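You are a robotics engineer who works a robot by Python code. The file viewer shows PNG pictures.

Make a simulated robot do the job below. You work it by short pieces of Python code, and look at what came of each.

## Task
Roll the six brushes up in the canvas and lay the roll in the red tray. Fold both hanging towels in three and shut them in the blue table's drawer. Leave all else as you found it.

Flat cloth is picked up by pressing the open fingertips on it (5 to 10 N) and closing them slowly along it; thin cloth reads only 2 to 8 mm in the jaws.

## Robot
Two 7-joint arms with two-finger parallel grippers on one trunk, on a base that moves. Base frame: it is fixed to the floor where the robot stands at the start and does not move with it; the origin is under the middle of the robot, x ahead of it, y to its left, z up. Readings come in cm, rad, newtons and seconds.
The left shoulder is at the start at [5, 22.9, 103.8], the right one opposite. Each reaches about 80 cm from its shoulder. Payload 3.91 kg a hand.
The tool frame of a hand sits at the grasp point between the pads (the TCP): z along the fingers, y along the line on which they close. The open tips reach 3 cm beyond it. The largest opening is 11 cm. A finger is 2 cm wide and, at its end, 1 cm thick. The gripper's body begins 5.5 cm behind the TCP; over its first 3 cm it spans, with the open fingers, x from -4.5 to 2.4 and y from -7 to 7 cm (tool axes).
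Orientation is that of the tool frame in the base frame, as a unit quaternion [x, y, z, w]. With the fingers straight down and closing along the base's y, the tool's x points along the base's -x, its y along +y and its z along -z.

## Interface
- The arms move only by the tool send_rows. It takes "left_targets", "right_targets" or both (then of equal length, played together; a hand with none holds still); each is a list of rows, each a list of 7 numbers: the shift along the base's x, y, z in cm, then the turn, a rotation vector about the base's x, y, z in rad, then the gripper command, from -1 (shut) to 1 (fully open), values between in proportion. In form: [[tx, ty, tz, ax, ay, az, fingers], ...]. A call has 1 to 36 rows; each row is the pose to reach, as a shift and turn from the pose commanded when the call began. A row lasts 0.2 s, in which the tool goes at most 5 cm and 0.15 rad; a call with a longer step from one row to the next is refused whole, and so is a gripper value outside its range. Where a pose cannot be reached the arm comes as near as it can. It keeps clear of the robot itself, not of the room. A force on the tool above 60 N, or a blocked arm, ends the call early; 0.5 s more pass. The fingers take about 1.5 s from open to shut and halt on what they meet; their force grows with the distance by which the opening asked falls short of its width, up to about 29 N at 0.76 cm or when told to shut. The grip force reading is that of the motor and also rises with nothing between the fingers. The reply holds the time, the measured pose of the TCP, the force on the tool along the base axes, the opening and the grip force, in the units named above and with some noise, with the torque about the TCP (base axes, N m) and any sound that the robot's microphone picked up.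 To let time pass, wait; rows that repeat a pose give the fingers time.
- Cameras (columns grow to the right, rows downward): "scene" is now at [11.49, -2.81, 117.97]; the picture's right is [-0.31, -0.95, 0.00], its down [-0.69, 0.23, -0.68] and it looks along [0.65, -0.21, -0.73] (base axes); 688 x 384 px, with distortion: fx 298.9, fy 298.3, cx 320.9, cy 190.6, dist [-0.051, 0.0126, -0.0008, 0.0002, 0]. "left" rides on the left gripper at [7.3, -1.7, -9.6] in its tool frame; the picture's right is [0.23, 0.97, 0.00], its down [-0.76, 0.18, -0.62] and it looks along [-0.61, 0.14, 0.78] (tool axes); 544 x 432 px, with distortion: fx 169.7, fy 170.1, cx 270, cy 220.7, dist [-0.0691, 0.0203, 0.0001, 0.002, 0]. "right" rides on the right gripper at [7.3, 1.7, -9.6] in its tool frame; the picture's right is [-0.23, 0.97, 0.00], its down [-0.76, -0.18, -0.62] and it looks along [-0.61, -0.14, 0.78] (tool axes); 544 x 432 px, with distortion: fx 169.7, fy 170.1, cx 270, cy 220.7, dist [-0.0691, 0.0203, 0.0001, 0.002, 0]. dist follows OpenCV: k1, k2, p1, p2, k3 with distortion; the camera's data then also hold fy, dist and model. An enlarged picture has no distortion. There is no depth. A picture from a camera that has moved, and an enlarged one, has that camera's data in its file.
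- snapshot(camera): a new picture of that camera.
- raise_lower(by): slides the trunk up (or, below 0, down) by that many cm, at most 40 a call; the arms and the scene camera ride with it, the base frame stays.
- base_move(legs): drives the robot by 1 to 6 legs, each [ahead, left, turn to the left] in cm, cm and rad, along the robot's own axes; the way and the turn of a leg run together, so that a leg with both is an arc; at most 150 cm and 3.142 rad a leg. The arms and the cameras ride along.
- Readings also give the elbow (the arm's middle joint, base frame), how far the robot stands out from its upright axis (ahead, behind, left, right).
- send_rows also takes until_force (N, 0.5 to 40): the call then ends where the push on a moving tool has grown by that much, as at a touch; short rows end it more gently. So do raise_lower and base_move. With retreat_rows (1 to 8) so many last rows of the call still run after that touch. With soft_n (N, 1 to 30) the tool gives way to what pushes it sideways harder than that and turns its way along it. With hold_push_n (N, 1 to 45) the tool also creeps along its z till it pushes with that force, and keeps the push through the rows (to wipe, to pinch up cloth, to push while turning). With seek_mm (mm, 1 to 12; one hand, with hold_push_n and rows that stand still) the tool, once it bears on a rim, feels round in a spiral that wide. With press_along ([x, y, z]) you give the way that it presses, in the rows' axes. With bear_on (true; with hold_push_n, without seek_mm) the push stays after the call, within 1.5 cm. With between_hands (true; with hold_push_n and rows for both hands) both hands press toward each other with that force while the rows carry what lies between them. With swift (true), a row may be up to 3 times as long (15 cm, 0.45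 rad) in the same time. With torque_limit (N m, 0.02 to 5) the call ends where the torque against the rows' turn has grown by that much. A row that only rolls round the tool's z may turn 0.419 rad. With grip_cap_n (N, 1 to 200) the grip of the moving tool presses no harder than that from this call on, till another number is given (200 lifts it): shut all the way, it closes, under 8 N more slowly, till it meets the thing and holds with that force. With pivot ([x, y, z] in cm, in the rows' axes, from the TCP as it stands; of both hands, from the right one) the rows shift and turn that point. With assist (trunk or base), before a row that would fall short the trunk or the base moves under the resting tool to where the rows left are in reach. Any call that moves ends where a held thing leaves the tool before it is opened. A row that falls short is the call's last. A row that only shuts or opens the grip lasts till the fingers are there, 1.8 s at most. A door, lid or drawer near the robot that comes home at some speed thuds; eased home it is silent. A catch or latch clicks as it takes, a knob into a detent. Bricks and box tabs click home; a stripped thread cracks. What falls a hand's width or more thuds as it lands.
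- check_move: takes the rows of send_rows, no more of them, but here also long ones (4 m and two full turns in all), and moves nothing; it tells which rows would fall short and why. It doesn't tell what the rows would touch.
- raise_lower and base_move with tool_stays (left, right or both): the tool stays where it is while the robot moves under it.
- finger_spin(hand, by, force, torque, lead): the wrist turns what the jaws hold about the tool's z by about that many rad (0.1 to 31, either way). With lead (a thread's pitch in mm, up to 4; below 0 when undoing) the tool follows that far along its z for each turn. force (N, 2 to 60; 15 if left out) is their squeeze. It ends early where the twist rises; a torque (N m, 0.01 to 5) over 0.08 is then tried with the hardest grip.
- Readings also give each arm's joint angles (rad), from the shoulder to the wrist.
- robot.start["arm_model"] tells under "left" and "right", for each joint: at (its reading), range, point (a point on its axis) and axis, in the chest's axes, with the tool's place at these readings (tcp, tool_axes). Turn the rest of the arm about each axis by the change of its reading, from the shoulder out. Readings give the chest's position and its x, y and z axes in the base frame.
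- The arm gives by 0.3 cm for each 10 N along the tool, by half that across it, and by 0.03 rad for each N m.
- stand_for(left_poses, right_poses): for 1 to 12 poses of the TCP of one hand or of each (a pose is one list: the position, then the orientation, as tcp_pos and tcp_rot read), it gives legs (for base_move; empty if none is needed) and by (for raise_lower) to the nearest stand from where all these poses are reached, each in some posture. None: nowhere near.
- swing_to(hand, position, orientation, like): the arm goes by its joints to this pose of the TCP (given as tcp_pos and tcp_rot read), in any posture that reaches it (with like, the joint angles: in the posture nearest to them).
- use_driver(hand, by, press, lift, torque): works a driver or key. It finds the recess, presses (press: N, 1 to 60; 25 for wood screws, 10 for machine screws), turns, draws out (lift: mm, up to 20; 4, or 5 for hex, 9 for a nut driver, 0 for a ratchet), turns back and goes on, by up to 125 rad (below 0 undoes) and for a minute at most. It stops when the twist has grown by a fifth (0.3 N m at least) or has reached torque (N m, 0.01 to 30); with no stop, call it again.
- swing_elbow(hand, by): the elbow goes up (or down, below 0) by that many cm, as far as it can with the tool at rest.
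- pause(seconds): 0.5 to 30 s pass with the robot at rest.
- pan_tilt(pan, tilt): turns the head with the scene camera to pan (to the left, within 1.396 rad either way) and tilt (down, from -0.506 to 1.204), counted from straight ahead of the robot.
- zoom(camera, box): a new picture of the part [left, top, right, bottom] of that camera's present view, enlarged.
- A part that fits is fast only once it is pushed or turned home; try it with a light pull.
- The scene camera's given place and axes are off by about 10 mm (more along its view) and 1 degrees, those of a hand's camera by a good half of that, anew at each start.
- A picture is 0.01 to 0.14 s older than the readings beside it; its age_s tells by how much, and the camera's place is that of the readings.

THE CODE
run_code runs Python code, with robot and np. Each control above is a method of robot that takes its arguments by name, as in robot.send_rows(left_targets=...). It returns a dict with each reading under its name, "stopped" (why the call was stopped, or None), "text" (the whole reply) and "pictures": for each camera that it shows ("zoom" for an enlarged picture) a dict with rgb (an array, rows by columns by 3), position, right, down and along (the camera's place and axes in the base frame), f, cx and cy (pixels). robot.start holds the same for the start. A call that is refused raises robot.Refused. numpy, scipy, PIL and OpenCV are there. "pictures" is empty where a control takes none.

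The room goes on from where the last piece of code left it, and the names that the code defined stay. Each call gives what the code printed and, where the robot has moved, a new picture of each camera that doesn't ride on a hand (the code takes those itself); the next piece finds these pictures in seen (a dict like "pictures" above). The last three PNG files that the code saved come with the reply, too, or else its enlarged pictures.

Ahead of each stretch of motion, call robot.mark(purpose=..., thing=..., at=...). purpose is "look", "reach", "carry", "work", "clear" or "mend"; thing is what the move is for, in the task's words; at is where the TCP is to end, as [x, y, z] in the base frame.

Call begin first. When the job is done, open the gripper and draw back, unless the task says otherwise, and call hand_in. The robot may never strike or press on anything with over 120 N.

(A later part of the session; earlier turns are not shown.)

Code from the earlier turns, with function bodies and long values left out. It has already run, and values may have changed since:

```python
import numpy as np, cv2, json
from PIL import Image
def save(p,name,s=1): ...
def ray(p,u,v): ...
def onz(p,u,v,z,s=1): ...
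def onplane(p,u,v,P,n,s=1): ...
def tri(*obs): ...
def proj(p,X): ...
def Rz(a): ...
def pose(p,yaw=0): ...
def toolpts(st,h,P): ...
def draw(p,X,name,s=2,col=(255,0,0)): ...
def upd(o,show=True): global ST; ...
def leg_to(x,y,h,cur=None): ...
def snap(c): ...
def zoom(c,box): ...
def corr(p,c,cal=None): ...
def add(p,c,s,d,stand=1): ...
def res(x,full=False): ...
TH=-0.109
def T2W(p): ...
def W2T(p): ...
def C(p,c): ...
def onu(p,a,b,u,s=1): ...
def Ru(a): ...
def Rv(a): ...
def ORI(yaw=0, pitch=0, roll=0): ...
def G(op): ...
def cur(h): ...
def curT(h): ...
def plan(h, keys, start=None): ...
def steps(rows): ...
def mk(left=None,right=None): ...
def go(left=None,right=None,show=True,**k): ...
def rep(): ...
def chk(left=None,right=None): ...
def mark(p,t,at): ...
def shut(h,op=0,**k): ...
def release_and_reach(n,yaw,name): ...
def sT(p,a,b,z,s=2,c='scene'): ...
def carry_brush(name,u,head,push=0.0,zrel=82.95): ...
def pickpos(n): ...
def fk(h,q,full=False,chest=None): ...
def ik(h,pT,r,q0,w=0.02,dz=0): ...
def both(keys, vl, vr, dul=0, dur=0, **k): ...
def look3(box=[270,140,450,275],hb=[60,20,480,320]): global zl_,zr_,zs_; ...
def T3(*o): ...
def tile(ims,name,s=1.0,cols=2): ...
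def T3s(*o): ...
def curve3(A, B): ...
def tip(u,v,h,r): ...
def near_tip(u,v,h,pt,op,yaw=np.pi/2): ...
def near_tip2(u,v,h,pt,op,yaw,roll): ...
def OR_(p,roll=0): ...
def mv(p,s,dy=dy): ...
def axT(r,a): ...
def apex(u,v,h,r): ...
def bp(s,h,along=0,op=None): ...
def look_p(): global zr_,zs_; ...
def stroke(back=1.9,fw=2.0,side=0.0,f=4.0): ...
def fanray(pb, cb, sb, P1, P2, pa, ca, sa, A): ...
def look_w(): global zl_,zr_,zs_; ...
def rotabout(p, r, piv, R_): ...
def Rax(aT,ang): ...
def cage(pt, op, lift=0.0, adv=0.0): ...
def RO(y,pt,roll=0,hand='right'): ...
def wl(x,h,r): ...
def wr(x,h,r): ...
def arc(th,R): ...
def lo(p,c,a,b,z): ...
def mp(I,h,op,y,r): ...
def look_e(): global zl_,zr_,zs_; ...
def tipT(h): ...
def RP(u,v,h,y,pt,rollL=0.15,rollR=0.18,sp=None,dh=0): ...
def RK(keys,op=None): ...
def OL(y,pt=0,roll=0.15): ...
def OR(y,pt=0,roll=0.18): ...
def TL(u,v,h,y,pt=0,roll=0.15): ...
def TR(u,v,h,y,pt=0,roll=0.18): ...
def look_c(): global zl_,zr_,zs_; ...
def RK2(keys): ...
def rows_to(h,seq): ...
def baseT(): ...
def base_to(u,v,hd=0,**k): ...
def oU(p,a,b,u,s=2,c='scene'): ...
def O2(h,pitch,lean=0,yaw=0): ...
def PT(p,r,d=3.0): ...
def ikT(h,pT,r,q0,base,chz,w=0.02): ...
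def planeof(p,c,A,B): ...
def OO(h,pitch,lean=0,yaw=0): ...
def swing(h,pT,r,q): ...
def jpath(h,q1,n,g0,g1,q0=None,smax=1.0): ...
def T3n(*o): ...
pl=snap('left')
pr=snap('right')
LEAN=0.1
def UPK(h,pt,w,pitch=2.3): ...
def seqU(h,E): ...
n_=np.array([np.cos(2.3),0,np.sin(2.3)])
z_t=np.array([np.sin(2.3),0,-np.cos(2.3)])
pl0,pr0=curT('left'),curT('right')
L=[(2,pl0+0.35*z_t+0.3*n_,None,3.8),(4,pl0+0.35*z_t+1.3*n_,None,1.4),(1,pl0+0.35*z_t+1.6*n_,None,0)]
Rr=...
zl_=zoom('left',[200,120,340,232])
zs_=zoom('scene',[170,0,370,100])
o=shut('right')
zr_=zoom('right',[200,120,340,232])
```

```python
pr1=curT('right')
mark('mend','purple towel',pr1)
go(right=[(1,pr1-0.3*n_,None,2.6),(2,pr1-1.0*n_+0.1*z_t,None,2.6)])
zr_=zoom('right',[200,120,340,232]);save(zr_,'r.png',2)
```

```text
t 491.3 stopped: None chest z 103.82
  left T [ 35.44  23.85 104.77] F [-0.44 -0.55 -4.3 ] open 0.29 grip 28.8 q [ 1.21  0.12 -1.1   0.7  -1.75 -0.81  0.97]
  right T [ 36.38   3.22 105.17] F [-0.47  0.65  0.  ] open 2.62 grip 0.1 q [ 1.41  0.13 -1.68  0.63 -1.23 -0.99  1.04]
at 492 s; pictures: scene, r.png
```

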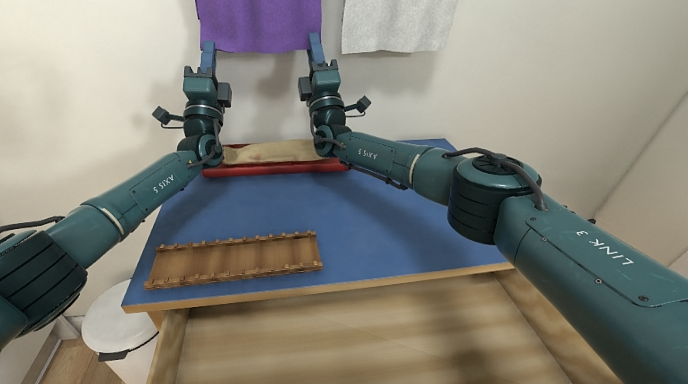

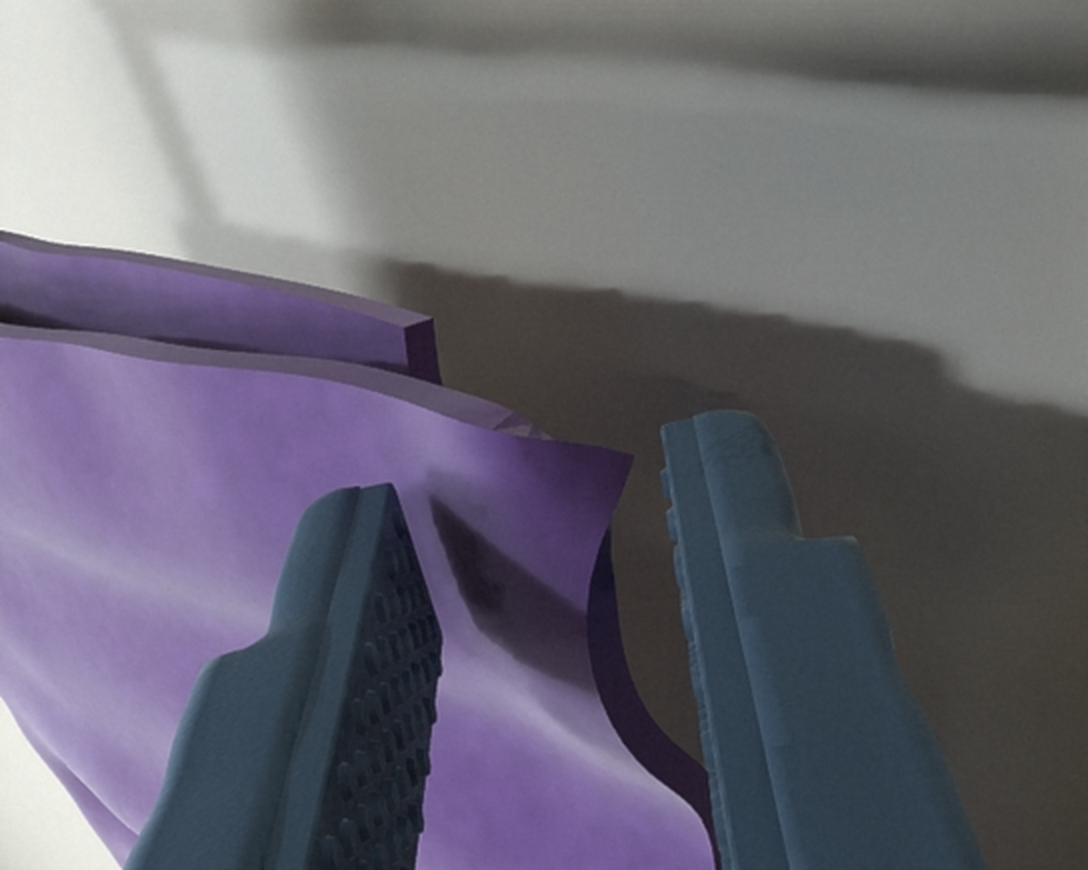

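```python
pr1=curT('right')
go(right=[(3,pr1+0.75*n_+0.9*z_t,None,4.0),(2,pr1+0.9*n_+0.75*z_t,None,3.6),(4,pr1+0.35*n_+0.25*z_t,None,1.4),(1,pr1+0.1*n_+0.05*z_t,None,0)])
zr_=zoom('right',[200,120,340,232]);save(zr_,'r.png',2)
zs_=zoom('scene',[170,0,370,100]);save(zs_,'s.png',2)
```

```text
t 494.9 stopped: None chest z 103.82
  left T [ 35.44  23.86 104.77] F [-0.32 -0.74 -4.3 ] open 0.29 grip 28.6 q [ 1.21  0.12 -1.1   0.7  -1.75 -0.81  0.97]
  right T [ 36.32   3.23 105.28] F [-0.47  0.65  0.1 ] open 0.46 grip 3.4 q [ 1.41  0.14 -1.67  0.64 -1.23 -0.98  1.03]
at 495 s; pictures: scene, r.png, s.png
```

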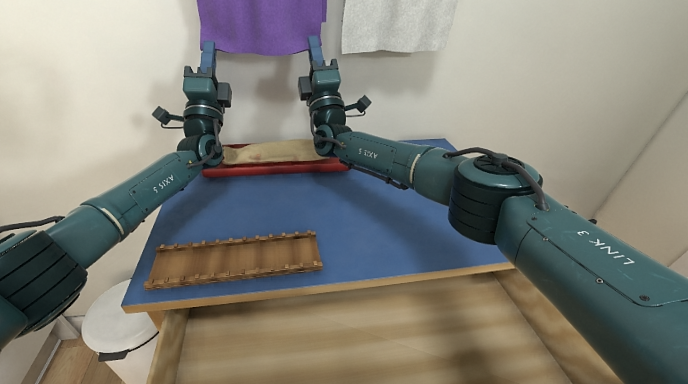

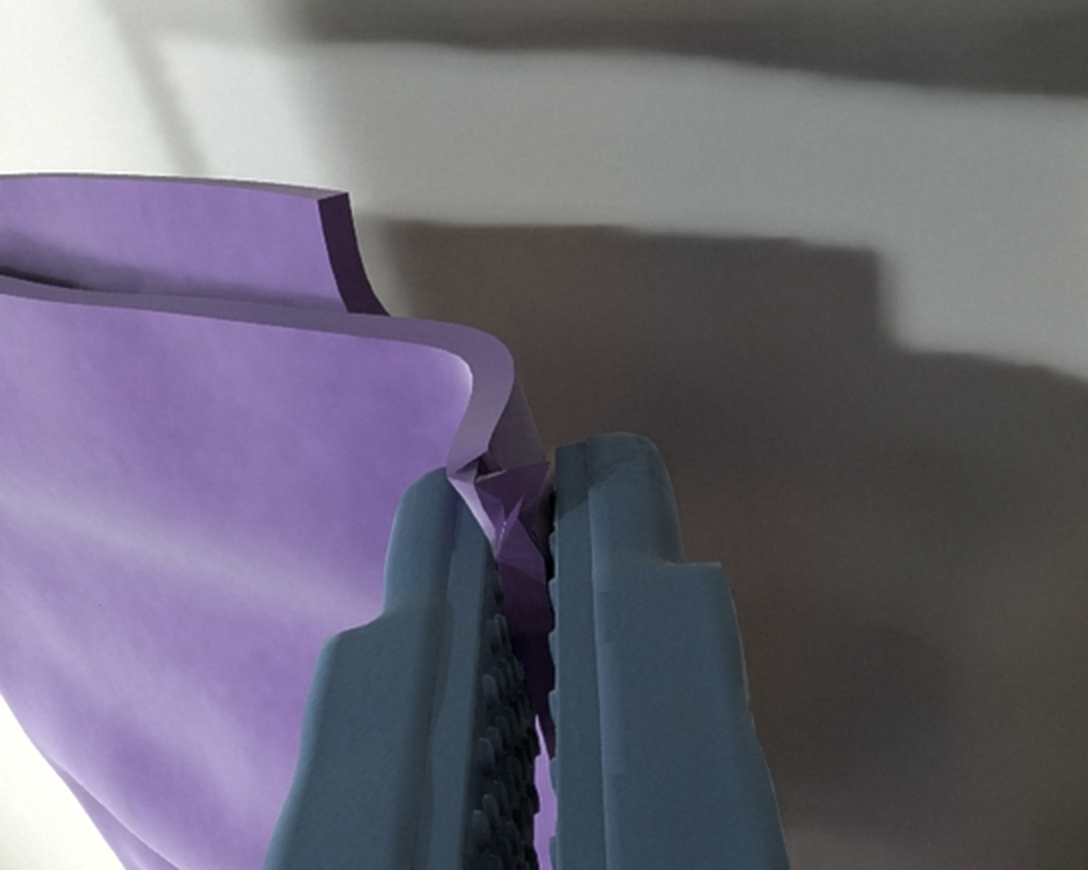

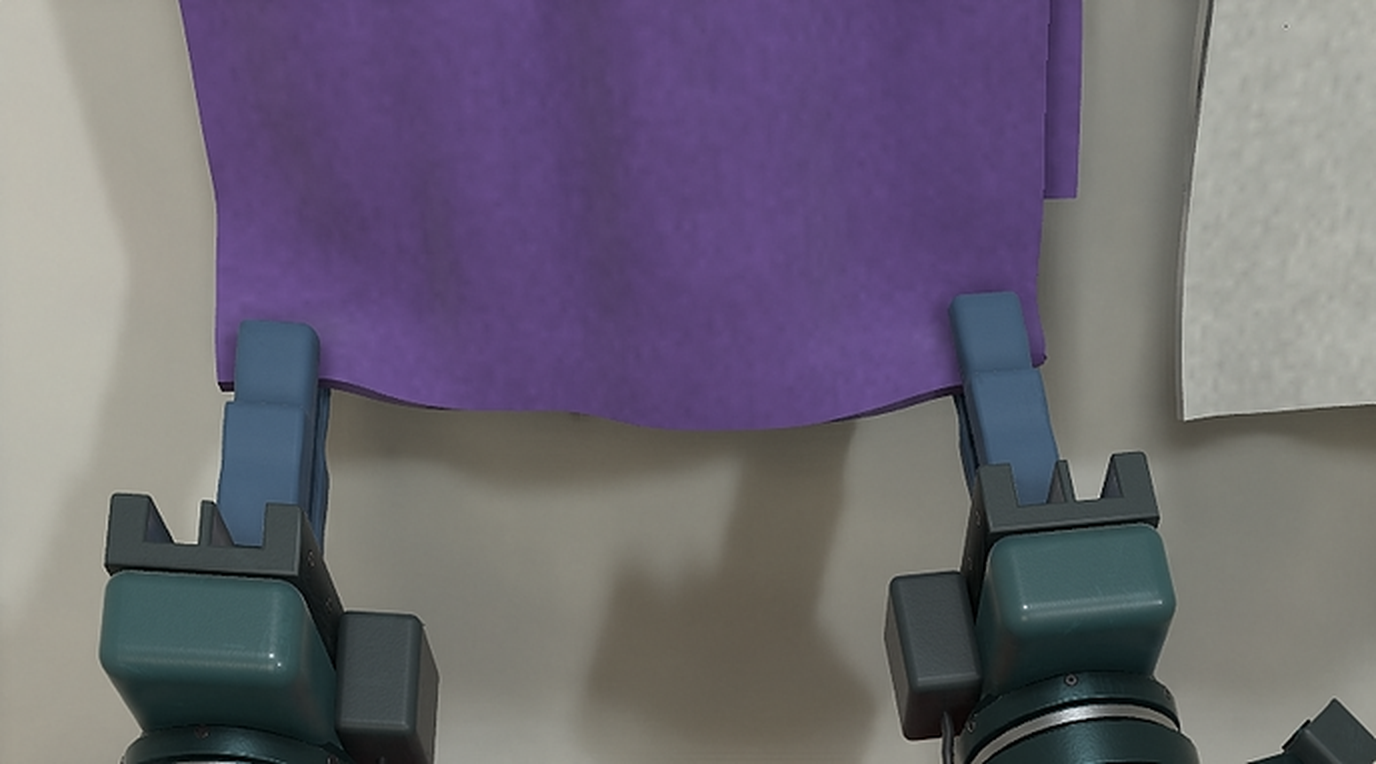

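```python
pr1=curT('right')
go(right=[(1,pr1+[0,0,0],None,1.7),(1,pr1+[0,0.2,0],None,1.7),(2,pr1+[0,1.4,0]-0.2*z_t,None,1.7),(1,pr1+[0,1.45,0]-0.3*z_t,None,0)])
zr_=zoom('right',[200,120,340,232]);save(zr_,'r.png',2)
zs_=zoom('scene',[170,0,370,100]);save(zs_,'s.png',2)
```

```text
t 497.2 stopped: None chest z 103.82
  left T [ 35.43  23.86 104.77] F [-0.22 -0.73 -4.3 ] open 0.29 grip 28.8 q [ 1.21  0.12 -1.1   0.7  -1.75 -0.81  0.97]
  right T [ 36.13   4.68 105.1 ] F [-0.66  0.53  0.2 ] open 0.3 grip 28.9 q [ 1.4   0.1  -1.66  0.62 -1.23 -0.99  1.01]
at 498 s; pictures: scene, r.png, s.png
```

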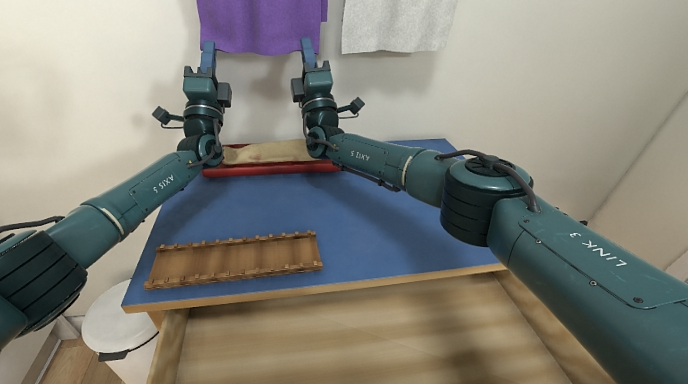

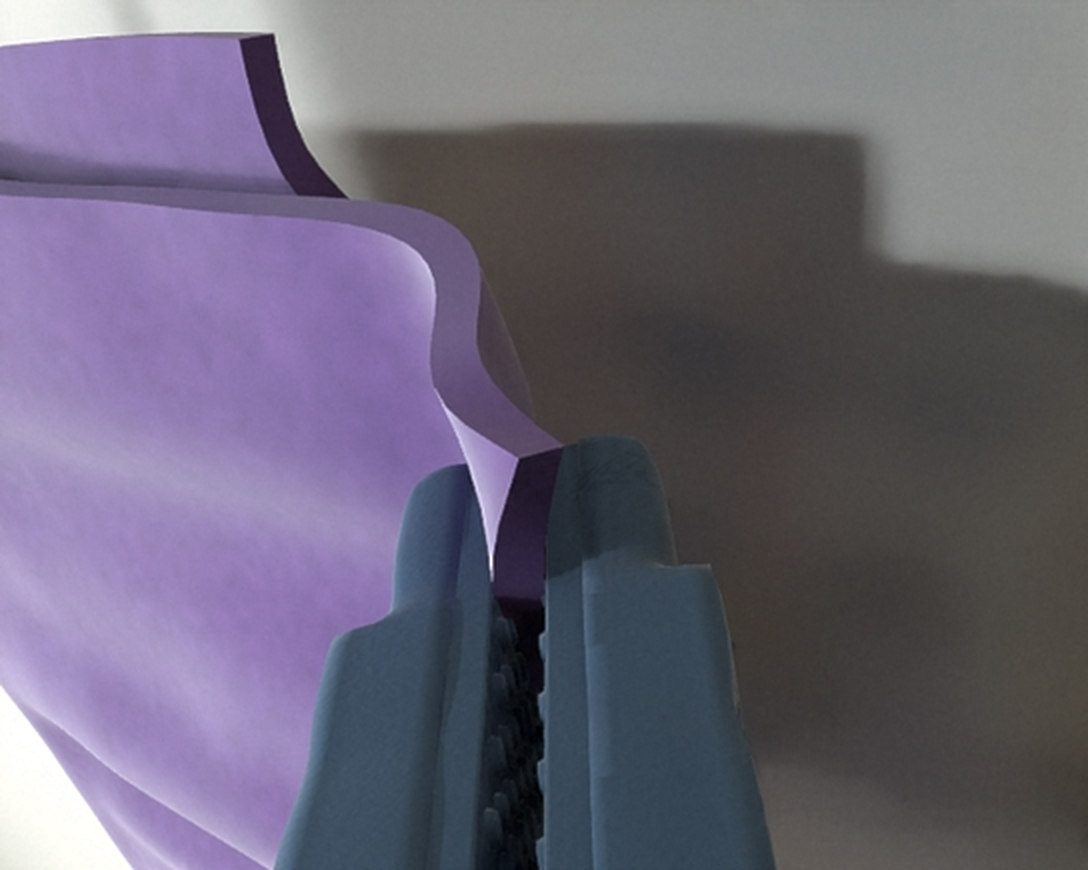

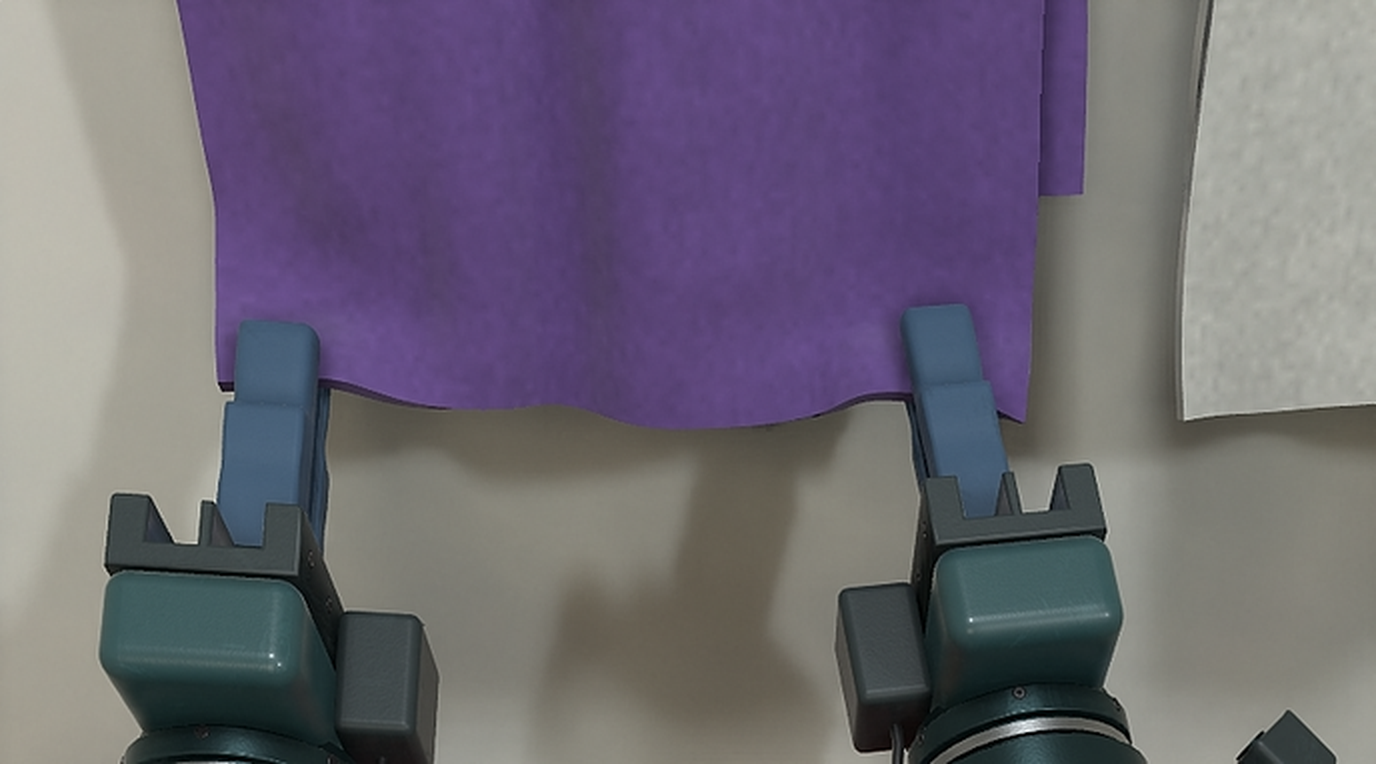

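```python
print(tipT('left'),tipT('right'))
def TW(keys,vc,sp,db=0,op=0,lean=None):
    # keys: (n,u,z,pitch) for the fingertips of both hands; db: base shift still to come (for tests only)
    L=[];Rr=[];lean=LEAN if lean is None else lean
    for k in keys:
        n,u,z,pt=k[:4];g=k[4] if len(k)>4 else op
        for h,s,K in(('left',1,L),('right',-1,Rr)):
            r=OO(h,pt,lean);K.append((n,PT([u+db,vc+s*sp/2,z],r)+s*DB/2*axT(r,[0,0,-1]),r,g))
    return L,Rr
DB=0.7   # the left bite is this much shorter than the right
VC=14.2;SPT=19.1
k1=[(3,33.5,108.5,2.25),(3,26,113,2.1),(3,18.5,120,1.92),(3,12,126,1.75)]
L,Rr=TW(k1,VC,SPT)
chk(left=L,right=Rr)
def longrows(h,K):
    p0,r0=cur(h);return [[*map(float,T2W(p)-p0),*map(float,(r*r0.inv()).as_rotvec()),-1.0] for n,p,r,g in K]
k2=[(1,-3,122,1.4),(1,-4,115,1.0),(1,-4,108,0.8),(1,-15,96,0.6),(1,-2,83,0.4),(1,-15,71.5,0.25)]
for db in(10,14,18):
    L2,R2=TW(k2,VC,SPT,db=db)
    print(db,robot.check_move(left_targets=longrows('left',L+L2),right_targets=longrows('right',Rr+R2))['text'][:400])
```

```text
[ 37.65  23.56 106.76] [ 38.36   4.98 107.08]
left_targets 12 (np.float64(3.9), np.float64(0.06))
right_targets 12 (np.float64(3.86), np.float64(0.06))
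every row is in reach
10 every row is in reach
14 every row is in reach
18 every row is in reach
at 498 s; pictures: scene
```

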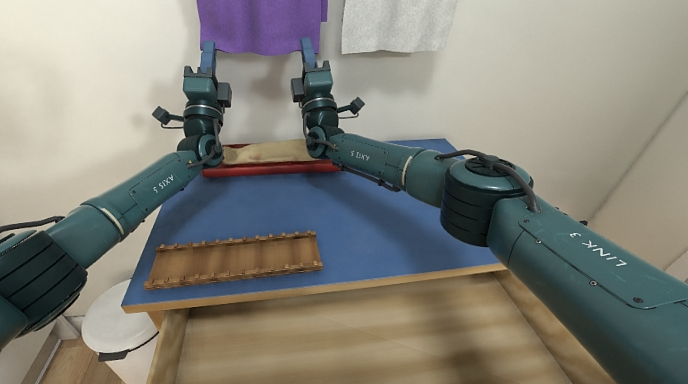

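```python
k1=[(4,33.5,108.5,2.25),(4,26,113,2.1),(4,18.5,120,1.92),(4,12,126,1.75)]
L,Rr=TW(k1,VC,SPT)
mark('carry','purple towel',L[-1][1])
go(left=L,right=Rr)
pl=snap('left');pr=snap('right');save(pl,'l.png',2);save(pr,'r.png',2)
```

```text
t 501.2 stopped: None chest z 103.82
  left T [  8.69  24.04 125.39] F [-0.64 -0.57 -3.9 ] open 0.26 grip 29.0 q [ 1.44  0.41 -0.72  2.14  0.15 -1.56 -0.76]
  right T [  9.46   4.41 125.53] F [-0.16  0.59 -0.3 ] open 0.29 grip 29.0 q [ 1.93  0.64 -1.28  2.1   0.36 -1.44 -0.26]
at 502 s; pictures: scene, l.png, r.png
```

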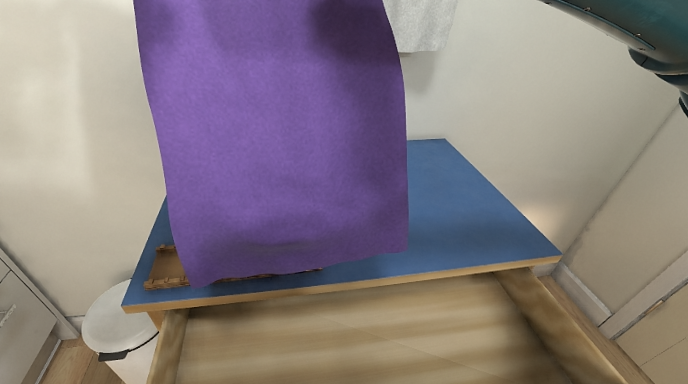

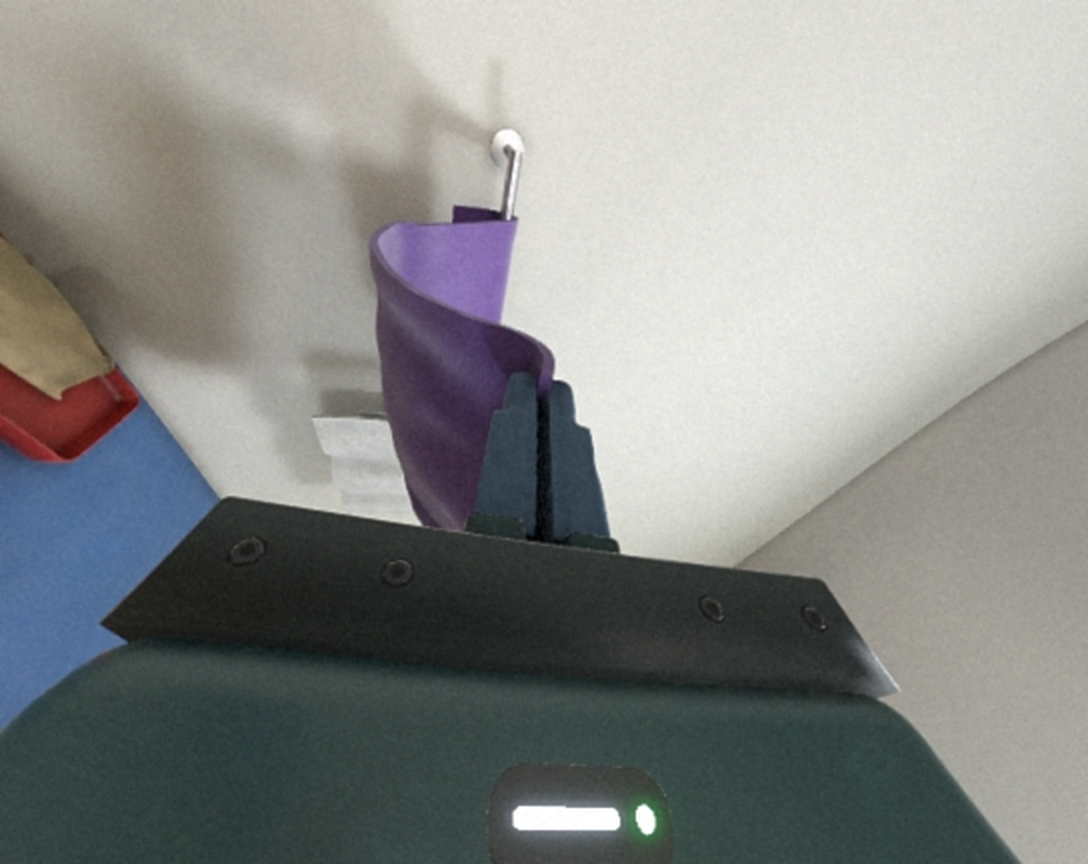

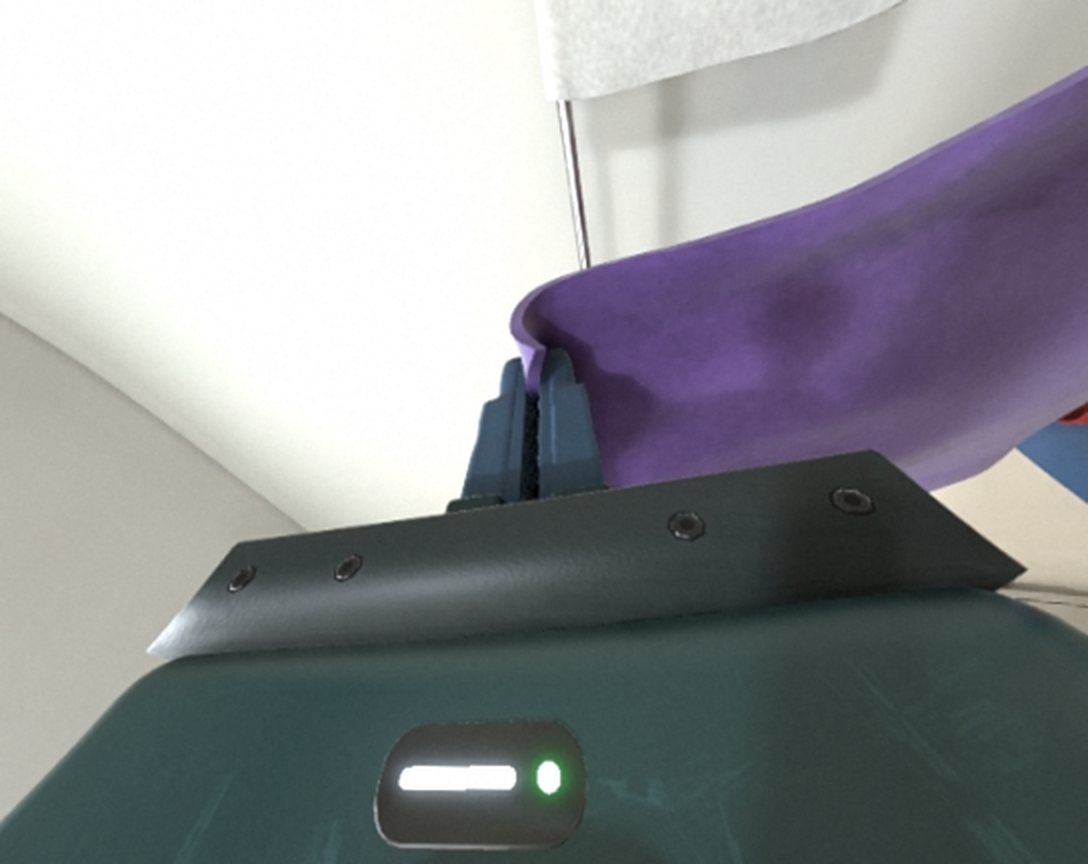

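```python
mark('carry','purple towel',curT('left')-[14,0,0])
base_to(-54,13.8);rep()
zl_=zoom('left',[200,120,340,232]);save(zl_,'l.png',2)
zr_=zoom('right',[200,120,340,232]);save(zr_,'r.png',2)
ps=snap('scene');save(ps,'s.png',2)
```

```text
base (array([-54.02,  13.81]), 0.0030000000000000027) None
t 504.1 stopped: None chest z 103.85
  left T [ -5.29  24.48 125.4 ] F [-0.27 -0.33 -3.8 ] open 0.26 grip 28.8 q [ 1.44  0.41 -0.72  2.14  0.15 -1.56 -0.76]
  right T [ -4.61   4.83 125.53] F [-0.48  0.75 -0.3 ] open 0.29 grip 28.7 q [ 1.93  0.64 -1.28  2.1   0.36 -1.44 -0.26]
at 507 s; pictures: scene, l.png, r.png, s.png
```

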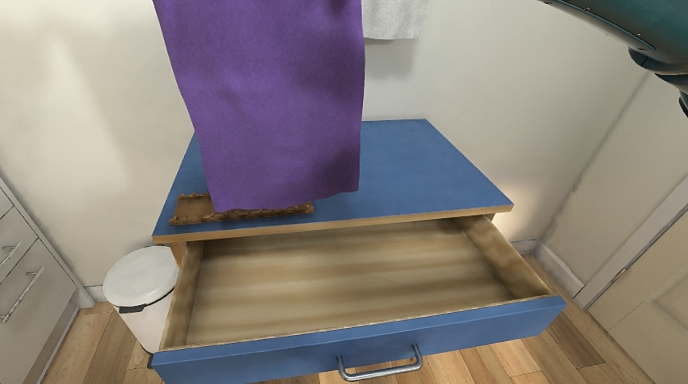

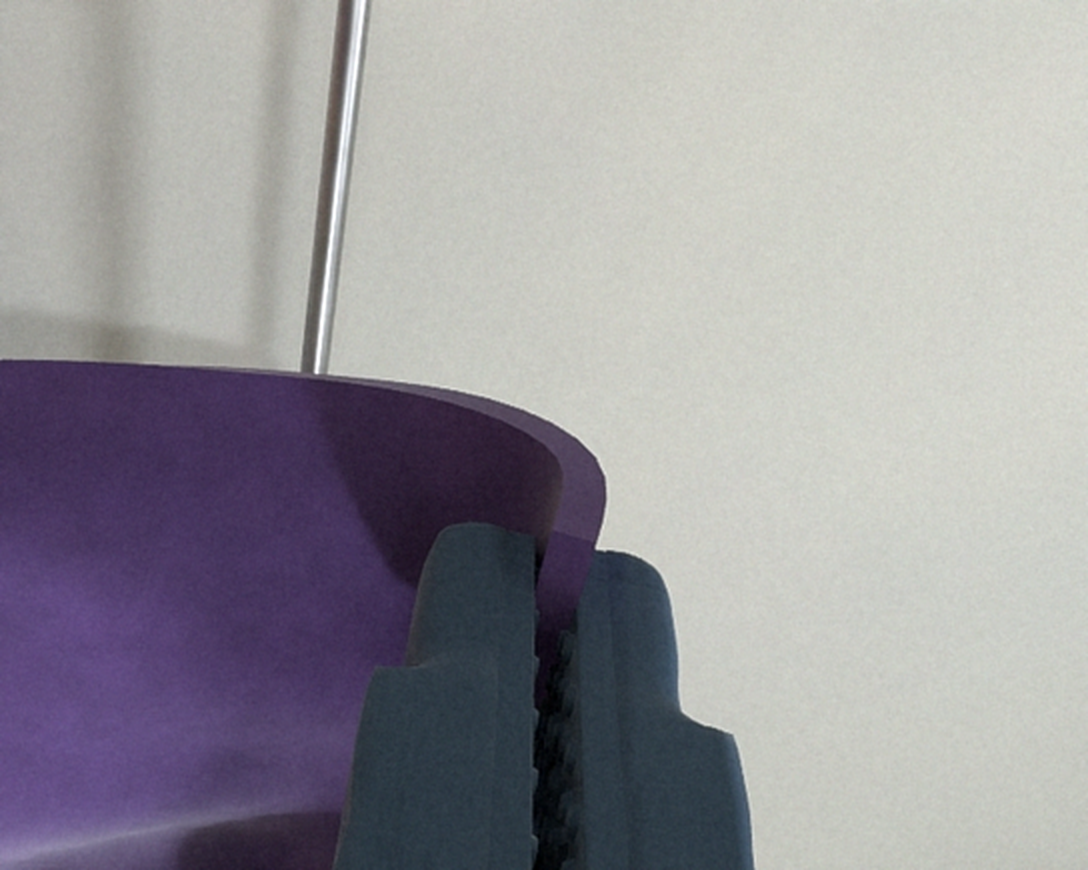

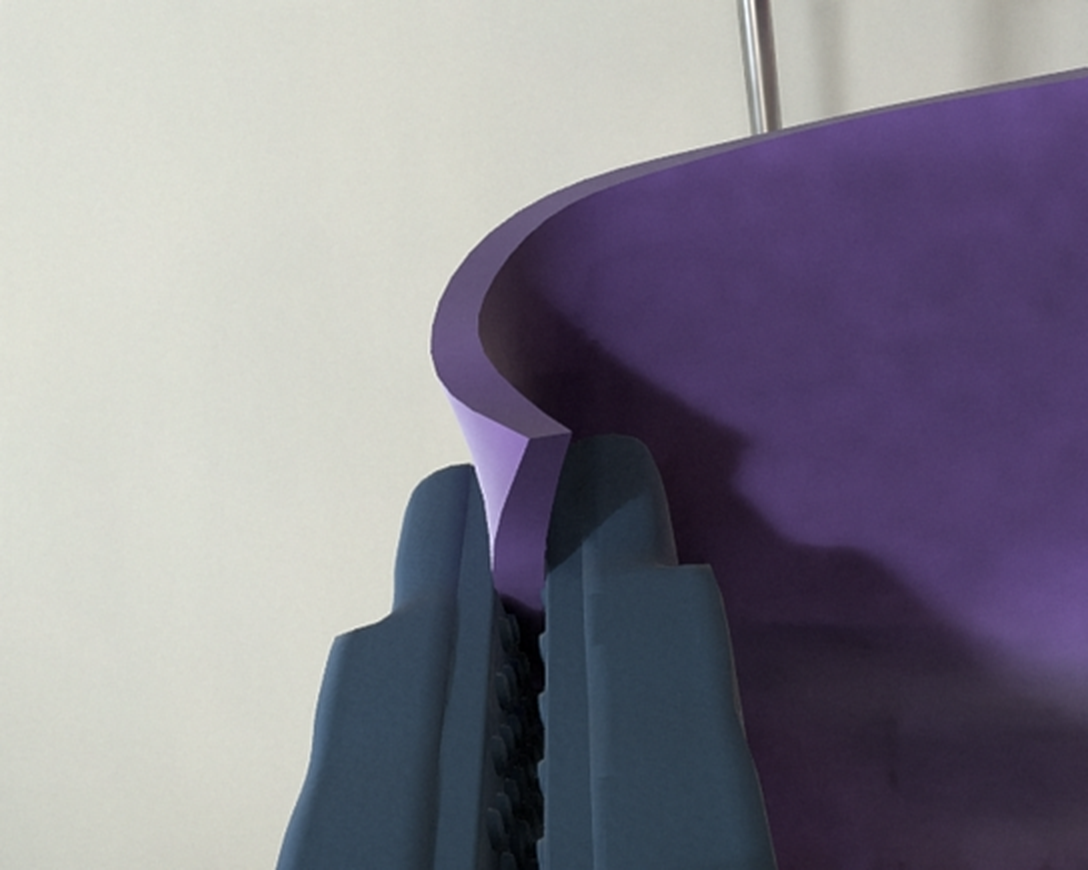

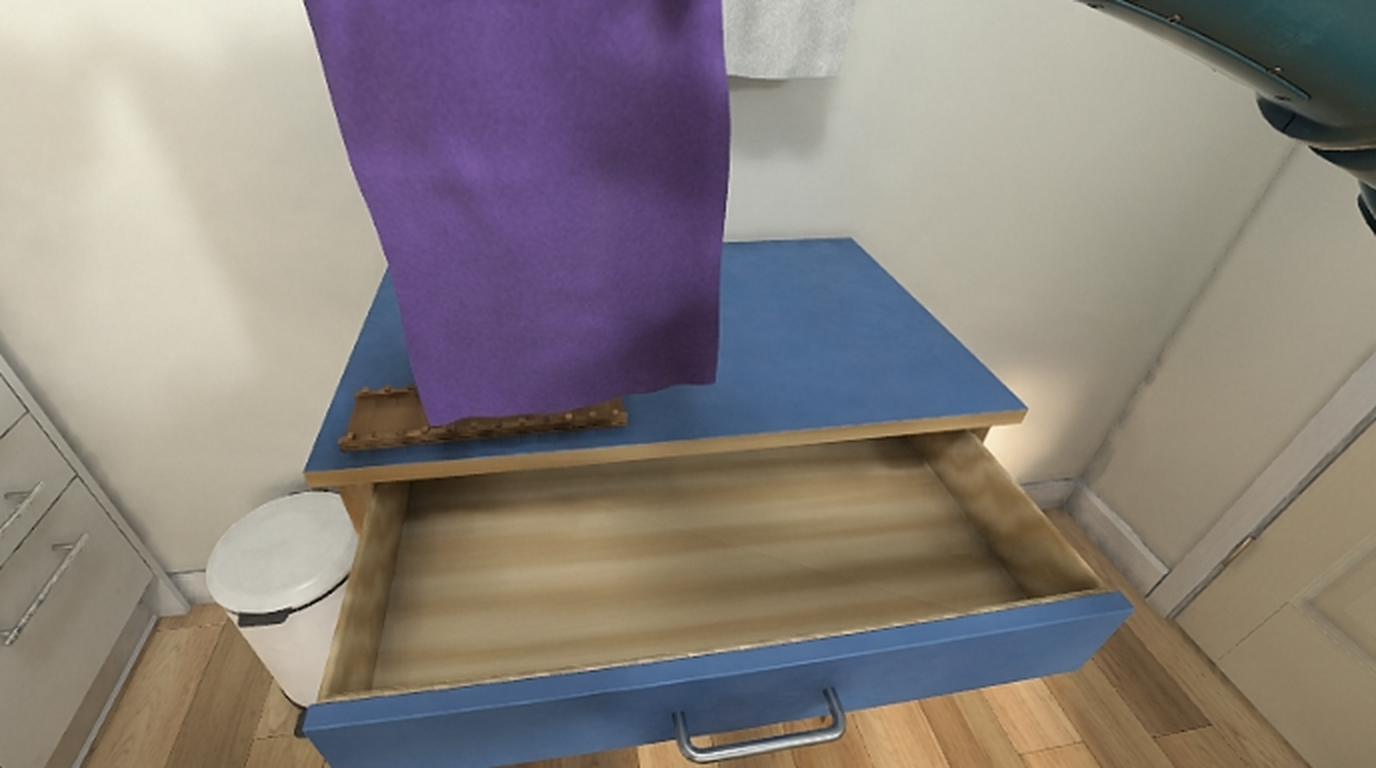

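```python
def oV(p,a,b,v,s=2,c='scene'):
    q=C(p,c);o,d=ray(q,(a+.5)/s-.5,(b+.5)/s-.5);o=W2T(o);d=Rz(-TH).apply(d);return o+d*(v-o[1])/d[1]
tl,tr=tipT('left'),tipT('right');print(tl,tr)
for a,b in[(574,537),(584,480),(565,440),(500,408),(400,385),(250,370),(10,360)]:
    print('L',(oV(zl_,a,b,tl[1]+1.5,c='left')-tl).round(2))
for a,b in[(550,435),(480,395),(455,340),(480,270),(560,205),(700,153),(900,108),(1080,70)]:
    print('R',(oV(zr_,a,b,tr[1]-2.2,c='right')-tr).round(2))
import time
for i in range(3):
    p_=snap('scene');im=p_['rgb'].astype(int);m=(im[...,2]>im[...,1]+25)&(im[...,0]>im[...,1]+10);ys,xs=np.nonzero(m);print(ys.max(),xs[ys>ys.max()-3].mean(),m.sum())
for u in(-3,-1,0,1):print(u,oU(ps,431,426,u),oU(ps,716,382,u))
```

```text
[ -2.36  24.18 125.94] [ -1.68   5.11 126.08]
L [-0.95  1.5  -0.04]
L [0.07 1.5  0.24]
L [0.79 1.5  0.16]
L [ 1.28  1.5  -0.47]
L [ 1.49  1.5  -1.51]
L [ 1.4   1.5  -3.04]
L [ 1.01  1.5  -5.23]
R [-2.21 -2.2  -1.09]
R [-1.42 -2.2  -0.35]
R [-0.32 -2.2   0.11]
R [ 1.15 -2.2   0.15]
R [ 2.5  -2.2  -0.48]
R [ 3.31 -2.2  -1.91]
R [ 3.63 -2.2  -4.  ]
R [ 3.83 -2.2  -5.78]
216 219.25925925925927 36193
216 219.25925925925927 36206
216 219.53571428571428 36199
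-3 [-3.   23.52 86.46] [-3.   -0.13 88.86]
-1 [-1.   24.07 84.77] [-1.   -0.8  87.29]
0 [ 0.   24.35 83.92] [ 0.   -1.14 86.51]
1 [ 1.   24.63 83.07] [ 1.   -1.47 85.72]
at 508 s; pictures: none, as the robot has not moved
```

```python
class Strip:
    # x: table-frame u, z: height over the drawer floor; node 0 = held hem
    def __init__(s,L=40,N=40,c=2.5,mu=0.5,muc=0.7,Mf=0.0,t=0.33,bite=2.0):
        s.L,s.N,s.h=L,N,L/N;s.B=c**3;s.mu,s.muc,s.Mf,s.t=mu,muc,Mf,t;s.nb=int(round(bite/s.h));s.bite=bite;s.K=400.;s.hand=None;s.wall=None
    def pts(s,q):
        th=q[2:];d=s.h*np.c_[np.sin(th),-np.cos(th)];return np.vstack([q[:2],q[:2]+np.cumsum(d,0)]),d
    def contacts(s,P):
        A=P[:-1];D=P[1:]-A;W=P[:,None]-A[None];a=np.clip((W*D[None]).sum(2)/s.h**2,0,1);V=W-a[...,None]*D[None];d=np.linalg.norm(V,axis=2)
        i=np.arange(s.N+1)[:,None];j=np.arange(s.N)[None];d[np.abs(i-j-0.5)<2]=9
        jj=d.argmin(1);ii=np.nonzero(d[np.arange(s.N+1),jj]<s.t)[0];jj=jj[ii]
        return ii,jj,a[ii,jj],V[ii,jj]/d[ii,jj][:,None],d[ii,jj]
    def rows(s,ii,jj,a,n):
        M=np.zeros((len(ii),s.N+1,2));k=np.arange(len(ii));M[k,ii]+=n;M[k,jj]-=(1-a)[:,None]*n;M[k,jj+1]-=a[:,None]*n;return M.reshape(len(ii),2*s.N+2)
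    def E(s,q,der=False):
        P,d=s.pts(q);th=q[2:];N=s.N;m=np.full(N+1,s.h);m[[0,-1]]/=2
        k=np.diff(th);e=0.5*s.B/s.h*(k@k)+m@P[:,1]
        pen=np.maximum(s.t/2-P[:,1],0);e+=0.5*s.K*pen@pen
        ii,jj,a,n,dd=s.contacts(P);pc=s.t-dd;e+=0.5*s.K*pc@pc
        dx=(P-s.P0).ravel();sl=s.Tm@dx;rt=np.sqrt(sl**2+0.004**2);e+=s.lam@rt
        dk=k-s.k0;rk=np.sqrt(dk**2+0.003**2);e+=s.Mf*rk.sum();e+=0.5*0.02*dx@dx
        if s.hand is not None:
            r=q[:2]-s.hand[:2];ra=th[:s.nb]-s.hand[2];e+=0.5*3000*(r@r)+0.5*3000*(ra@ra)
        if not der: return e
        g=np.zeros((N+1,2));g[:,1]=m-s.K*pen;g=g.ravel()+0.02*dx;H=np.diag(np.c_[np.zeros(N+1),s.K*(pen>0)].ravel()+0.02)
        M=s.rows(ii,jj,a,n);g-=s.K*M.T@pc;H+=s.K*M.T@M
        g+=s.Tm.T@(s.lam*sl/rt);H+=s.Tm.T@(s.Tm*(s.lam/rt)[:,None])
        J=np.zeros((N+1,2,N+2));J[:,0,0]=1;J[:,1,1]=1;low=np.tril(np.ones((N+1,N)),-1);J[:,0,2:]=low*(-d[:,1]);J[:,1,2:]=low*d[:,0];J=J.reshape(-1,N+2)
        G_=J.T@g;HH=J.T@H@J;F=low.T@g.reshape(-1,2);idx=np.arange(2,N+2);HH[idx,idx]+=np.maximum(-(F*d).sum(1),0)
        Dk=np.diff(np.eye(N),axis=0);G_[2:]+=Dk.T@(s.B/s.h*k+s.Mf*dk/rk);HH[2:,2:]+=Dk.T@(Dk*(s.B/s.h+s.Mf/rk)[:,None])
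        if s.hand is not None:
            G_[:2]+=3000*r;G_[2:2+s.nb]+=3000*ra;ix=np.arange(2+s.nb);HH[ix,ix]+=3000
        return e,G_,HH
    def step(s,it=14):
        P,_=s.pts(s.q);s.P0=P;s.k0=np.diff(s.q[2:]);pen=np.maximum(s.t/2-P[:,1],0);f=np.nonzero(pen>0)[0]
        T1=np.zeros((len(f),2*s.N+2));T1[np.arange(len(f)),2*f]=1
        ii,jj,a,n,dd=s.contacts(P);T2=s.rows(ii,jj,a,np.c_[n[:,1],-n[:,0]])
        s.Tm=np.vstack([T1,T2]);s.lam=np.r_[s.mu*s.K*pen[f],s.muc*s.K*(s.t-dd)]
        for _ in range(it):
            e,g,H=s.E(s.q,True);dq=-np.linalg.solve(H+1e-6*np.eye(len(g)),g)
            mv=np.abs(s.pts(s.q+dq)[0]-s.pts(s.q)[0]).max();al=min(1,0.14/max(mv,1e-9))
            while al>1e-3 and s.E(s.q+al*dq)>e: al/=2
            s.q=s.q+al*dq
            if mv<2e-3: break
    def sethand(s,u,z,pt): s.hand=np.array([u-s.bite*np.sin(pt),z+s.bite*np.cos(pt),pt]);s.at=np.array([u,z,pt],float)
    def start(s,u,z,pt):
        s.sethand(u,z,pt);s.q=np.r_[s.hand[:2],np.full(s.nb,pt),np.zeros(s.N-s.nb)];mf=s.Mf;s.Mf=0
        for _ in range(12): s.step(20)
        s.Mf=mf
    def to(s,u,z,pt,ds=0.35):
        a=s.at.copy();b=np.array([u,z,pt]);n=max(1,int(np.linalg.norm((b-a)*[1,1,4])/ds))
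        for k in range(1,n+1): s.sethand(*(a+(b-a)*k/n));s.step()
        return s.pts(s.q)[0]
    def release(s):
        s.hand=None
        for _ in range(22): s.step()
        return s.pts(s.q)[0]
def draw(sets,name,cols=3,xr=(-24,4),zr=(-1,30),sc=15):
    from PIL import ImageDraw
    W=int((xr[1]-xr[0])*sc);H=int((zr[1]-zr[0])*sc);rows=(len(sets)+cols-1)//cols;im=Image.new('RGB',(W*cols,H*rows),'white');D=ImageDraw.Draw(im)
    cs=['gray','blue','green','orange','brown','magenta','cyan','olive']
    for k,(t,S) in enumerate(sets):
        ox,oy=(k%cols)*W,(k//cols)*H;f=lambda p:(ox+(p[0]-xr[0])*sc,oy+H-(min(p[1],zr[1])-zr[0])*sc)
        D.line([f((-19.3,7.5)),f((-19.3,0)),f((xr[1],0))],fill='black');D.line([f((xr[1],10.5)),f((0,10.5)),f((0,8)),f((xr[1],8))],fill='black');D.text((ox+5,oy+5),t,fill='black')
        for j,P in enumerate(S):
            last=j==len(S)-1;D.line([f(p) for p in P],fill='red' if last else cs[j%8],width=3 if last else 1)
            for fr in(1/3,2/3):
                x,y=f(P[int(round(fr*(len(P)-1)))]);D.ellipse([x-3,y-3,x+3,y+3],outline='black')
    im.save(name)
def thirds(P):
    n=len(P)-1;h=40/n;i2=int(np.argmax(P[int(n*.15):int(n*.55),0]))+int(n*.15);i1=int(np.argmin(P[int(n*.5):int(n*.9),0]))+int(n*.5)
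    return 'top %.0f mid %.0f bot %.0f | hem %.1f far %.1f near %.1f free %.1f H %.1f'%(i2*h,(i1-i2)*h,(n-i1)*h,P[0,0],P[i2,0],P[i1,0],P[-1,0],P[:,1].max())
import time
t0=time.time();sets=[]
for c in(2.0,3.0,4.0):
    S=Strip(c=c);S.start(-3,40,1.75);print(c,'overhang',(S.pts(S.q)[0][-1,0]+3).round(2))
    S.start(-3,39,0.5);out=[]
    for w in[(-6,37.5,0.5),(-15.5,27.5,0.5),(-8,21,0.4),(-2.5,13,0.3),(-9,8.5,0.3),(-14.5,3.5,0.3)]: out.append(S.to(*w))
    out.append(S.release());sets.append(('c=%g '%c+thirds(out[-1]),out));print(sets[-1][0],time.time()-t0)
draw(sets,'sim.png')
```

```text
2.0 overhang 0.32
c=2 top 15 mid 13 bot 12 | hem -17.2 far -3.4 near -15.6 free -3.7 H 2.2 1.6657757759094238
3.0 overhang 0.84
c=3 top 14 mid 14 bot 12 | hem -16.9 far -3.8 near -15.7 free -3.9 H 3.4 2.7127039432525635
4.0 overhang 1.54
c=4 top 6 mid 14 bot 20 | hem -10.6 far -16.6 near -22.8 free -2.8 H 3.8 4.022353410720825
at 508 s; pictures: sim.png
```

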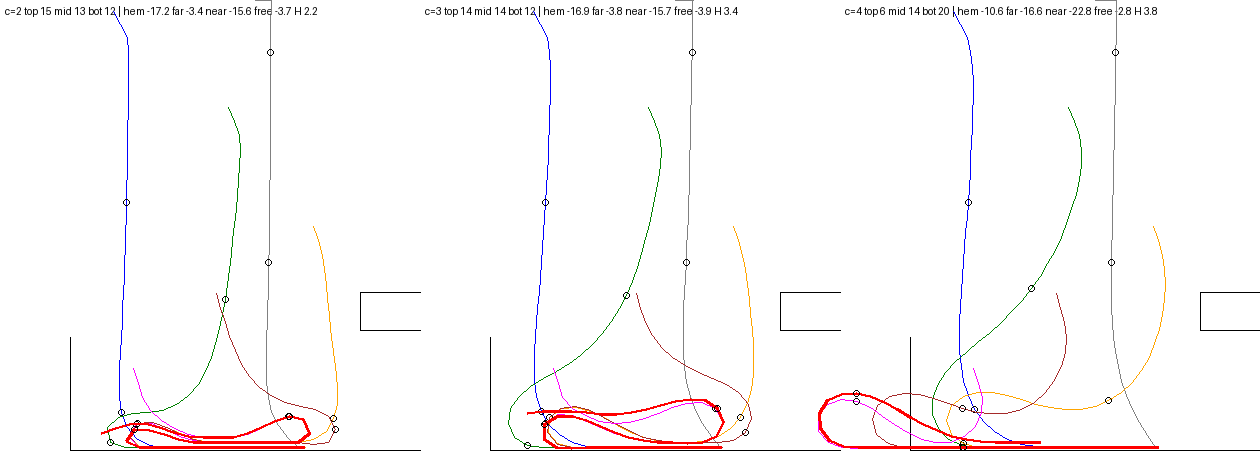

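```python
VC=14.6;DB=1.0
k=[(5,-5,123,1.45),(5,-6,117,1.05),(5,-6,111,0.7)]
L,Rr=TW(k,VC,SPT)
t=robot.check_move(**mk(L,Rr))['text'];print(t)
if t.startswith('every'):
    mark('work','purple towel',L[-1][1])
    go(left=L,right=Rr)
    pl=snap('left');pr=snap('right');ps=snap('scene');save(pl,'l.png',2);save(pr,'r.png',2);save(ps,'s.png',2)
```

```text
every row is in reach
t 512.5 stopped: None chest z 103.83
  left T [ -8.19  24.53 113.66] F [ 0.12 -0.19 -2.  ] open 0.26 grip 29.0 q [ 1.84  0.55 -1.04  1.88  1.33 -1.86 -0.37]
  right T [ -7.53   4.78 112.88] F [ 0.06  0.41 -0.1 ] open 0.29 grip 29.2 q [ 1.91  0.56 -1.16  1.87  1.37 -1.76 -0.34]
at 514 s; pictures: scene, l.png, r.png, s.png
```

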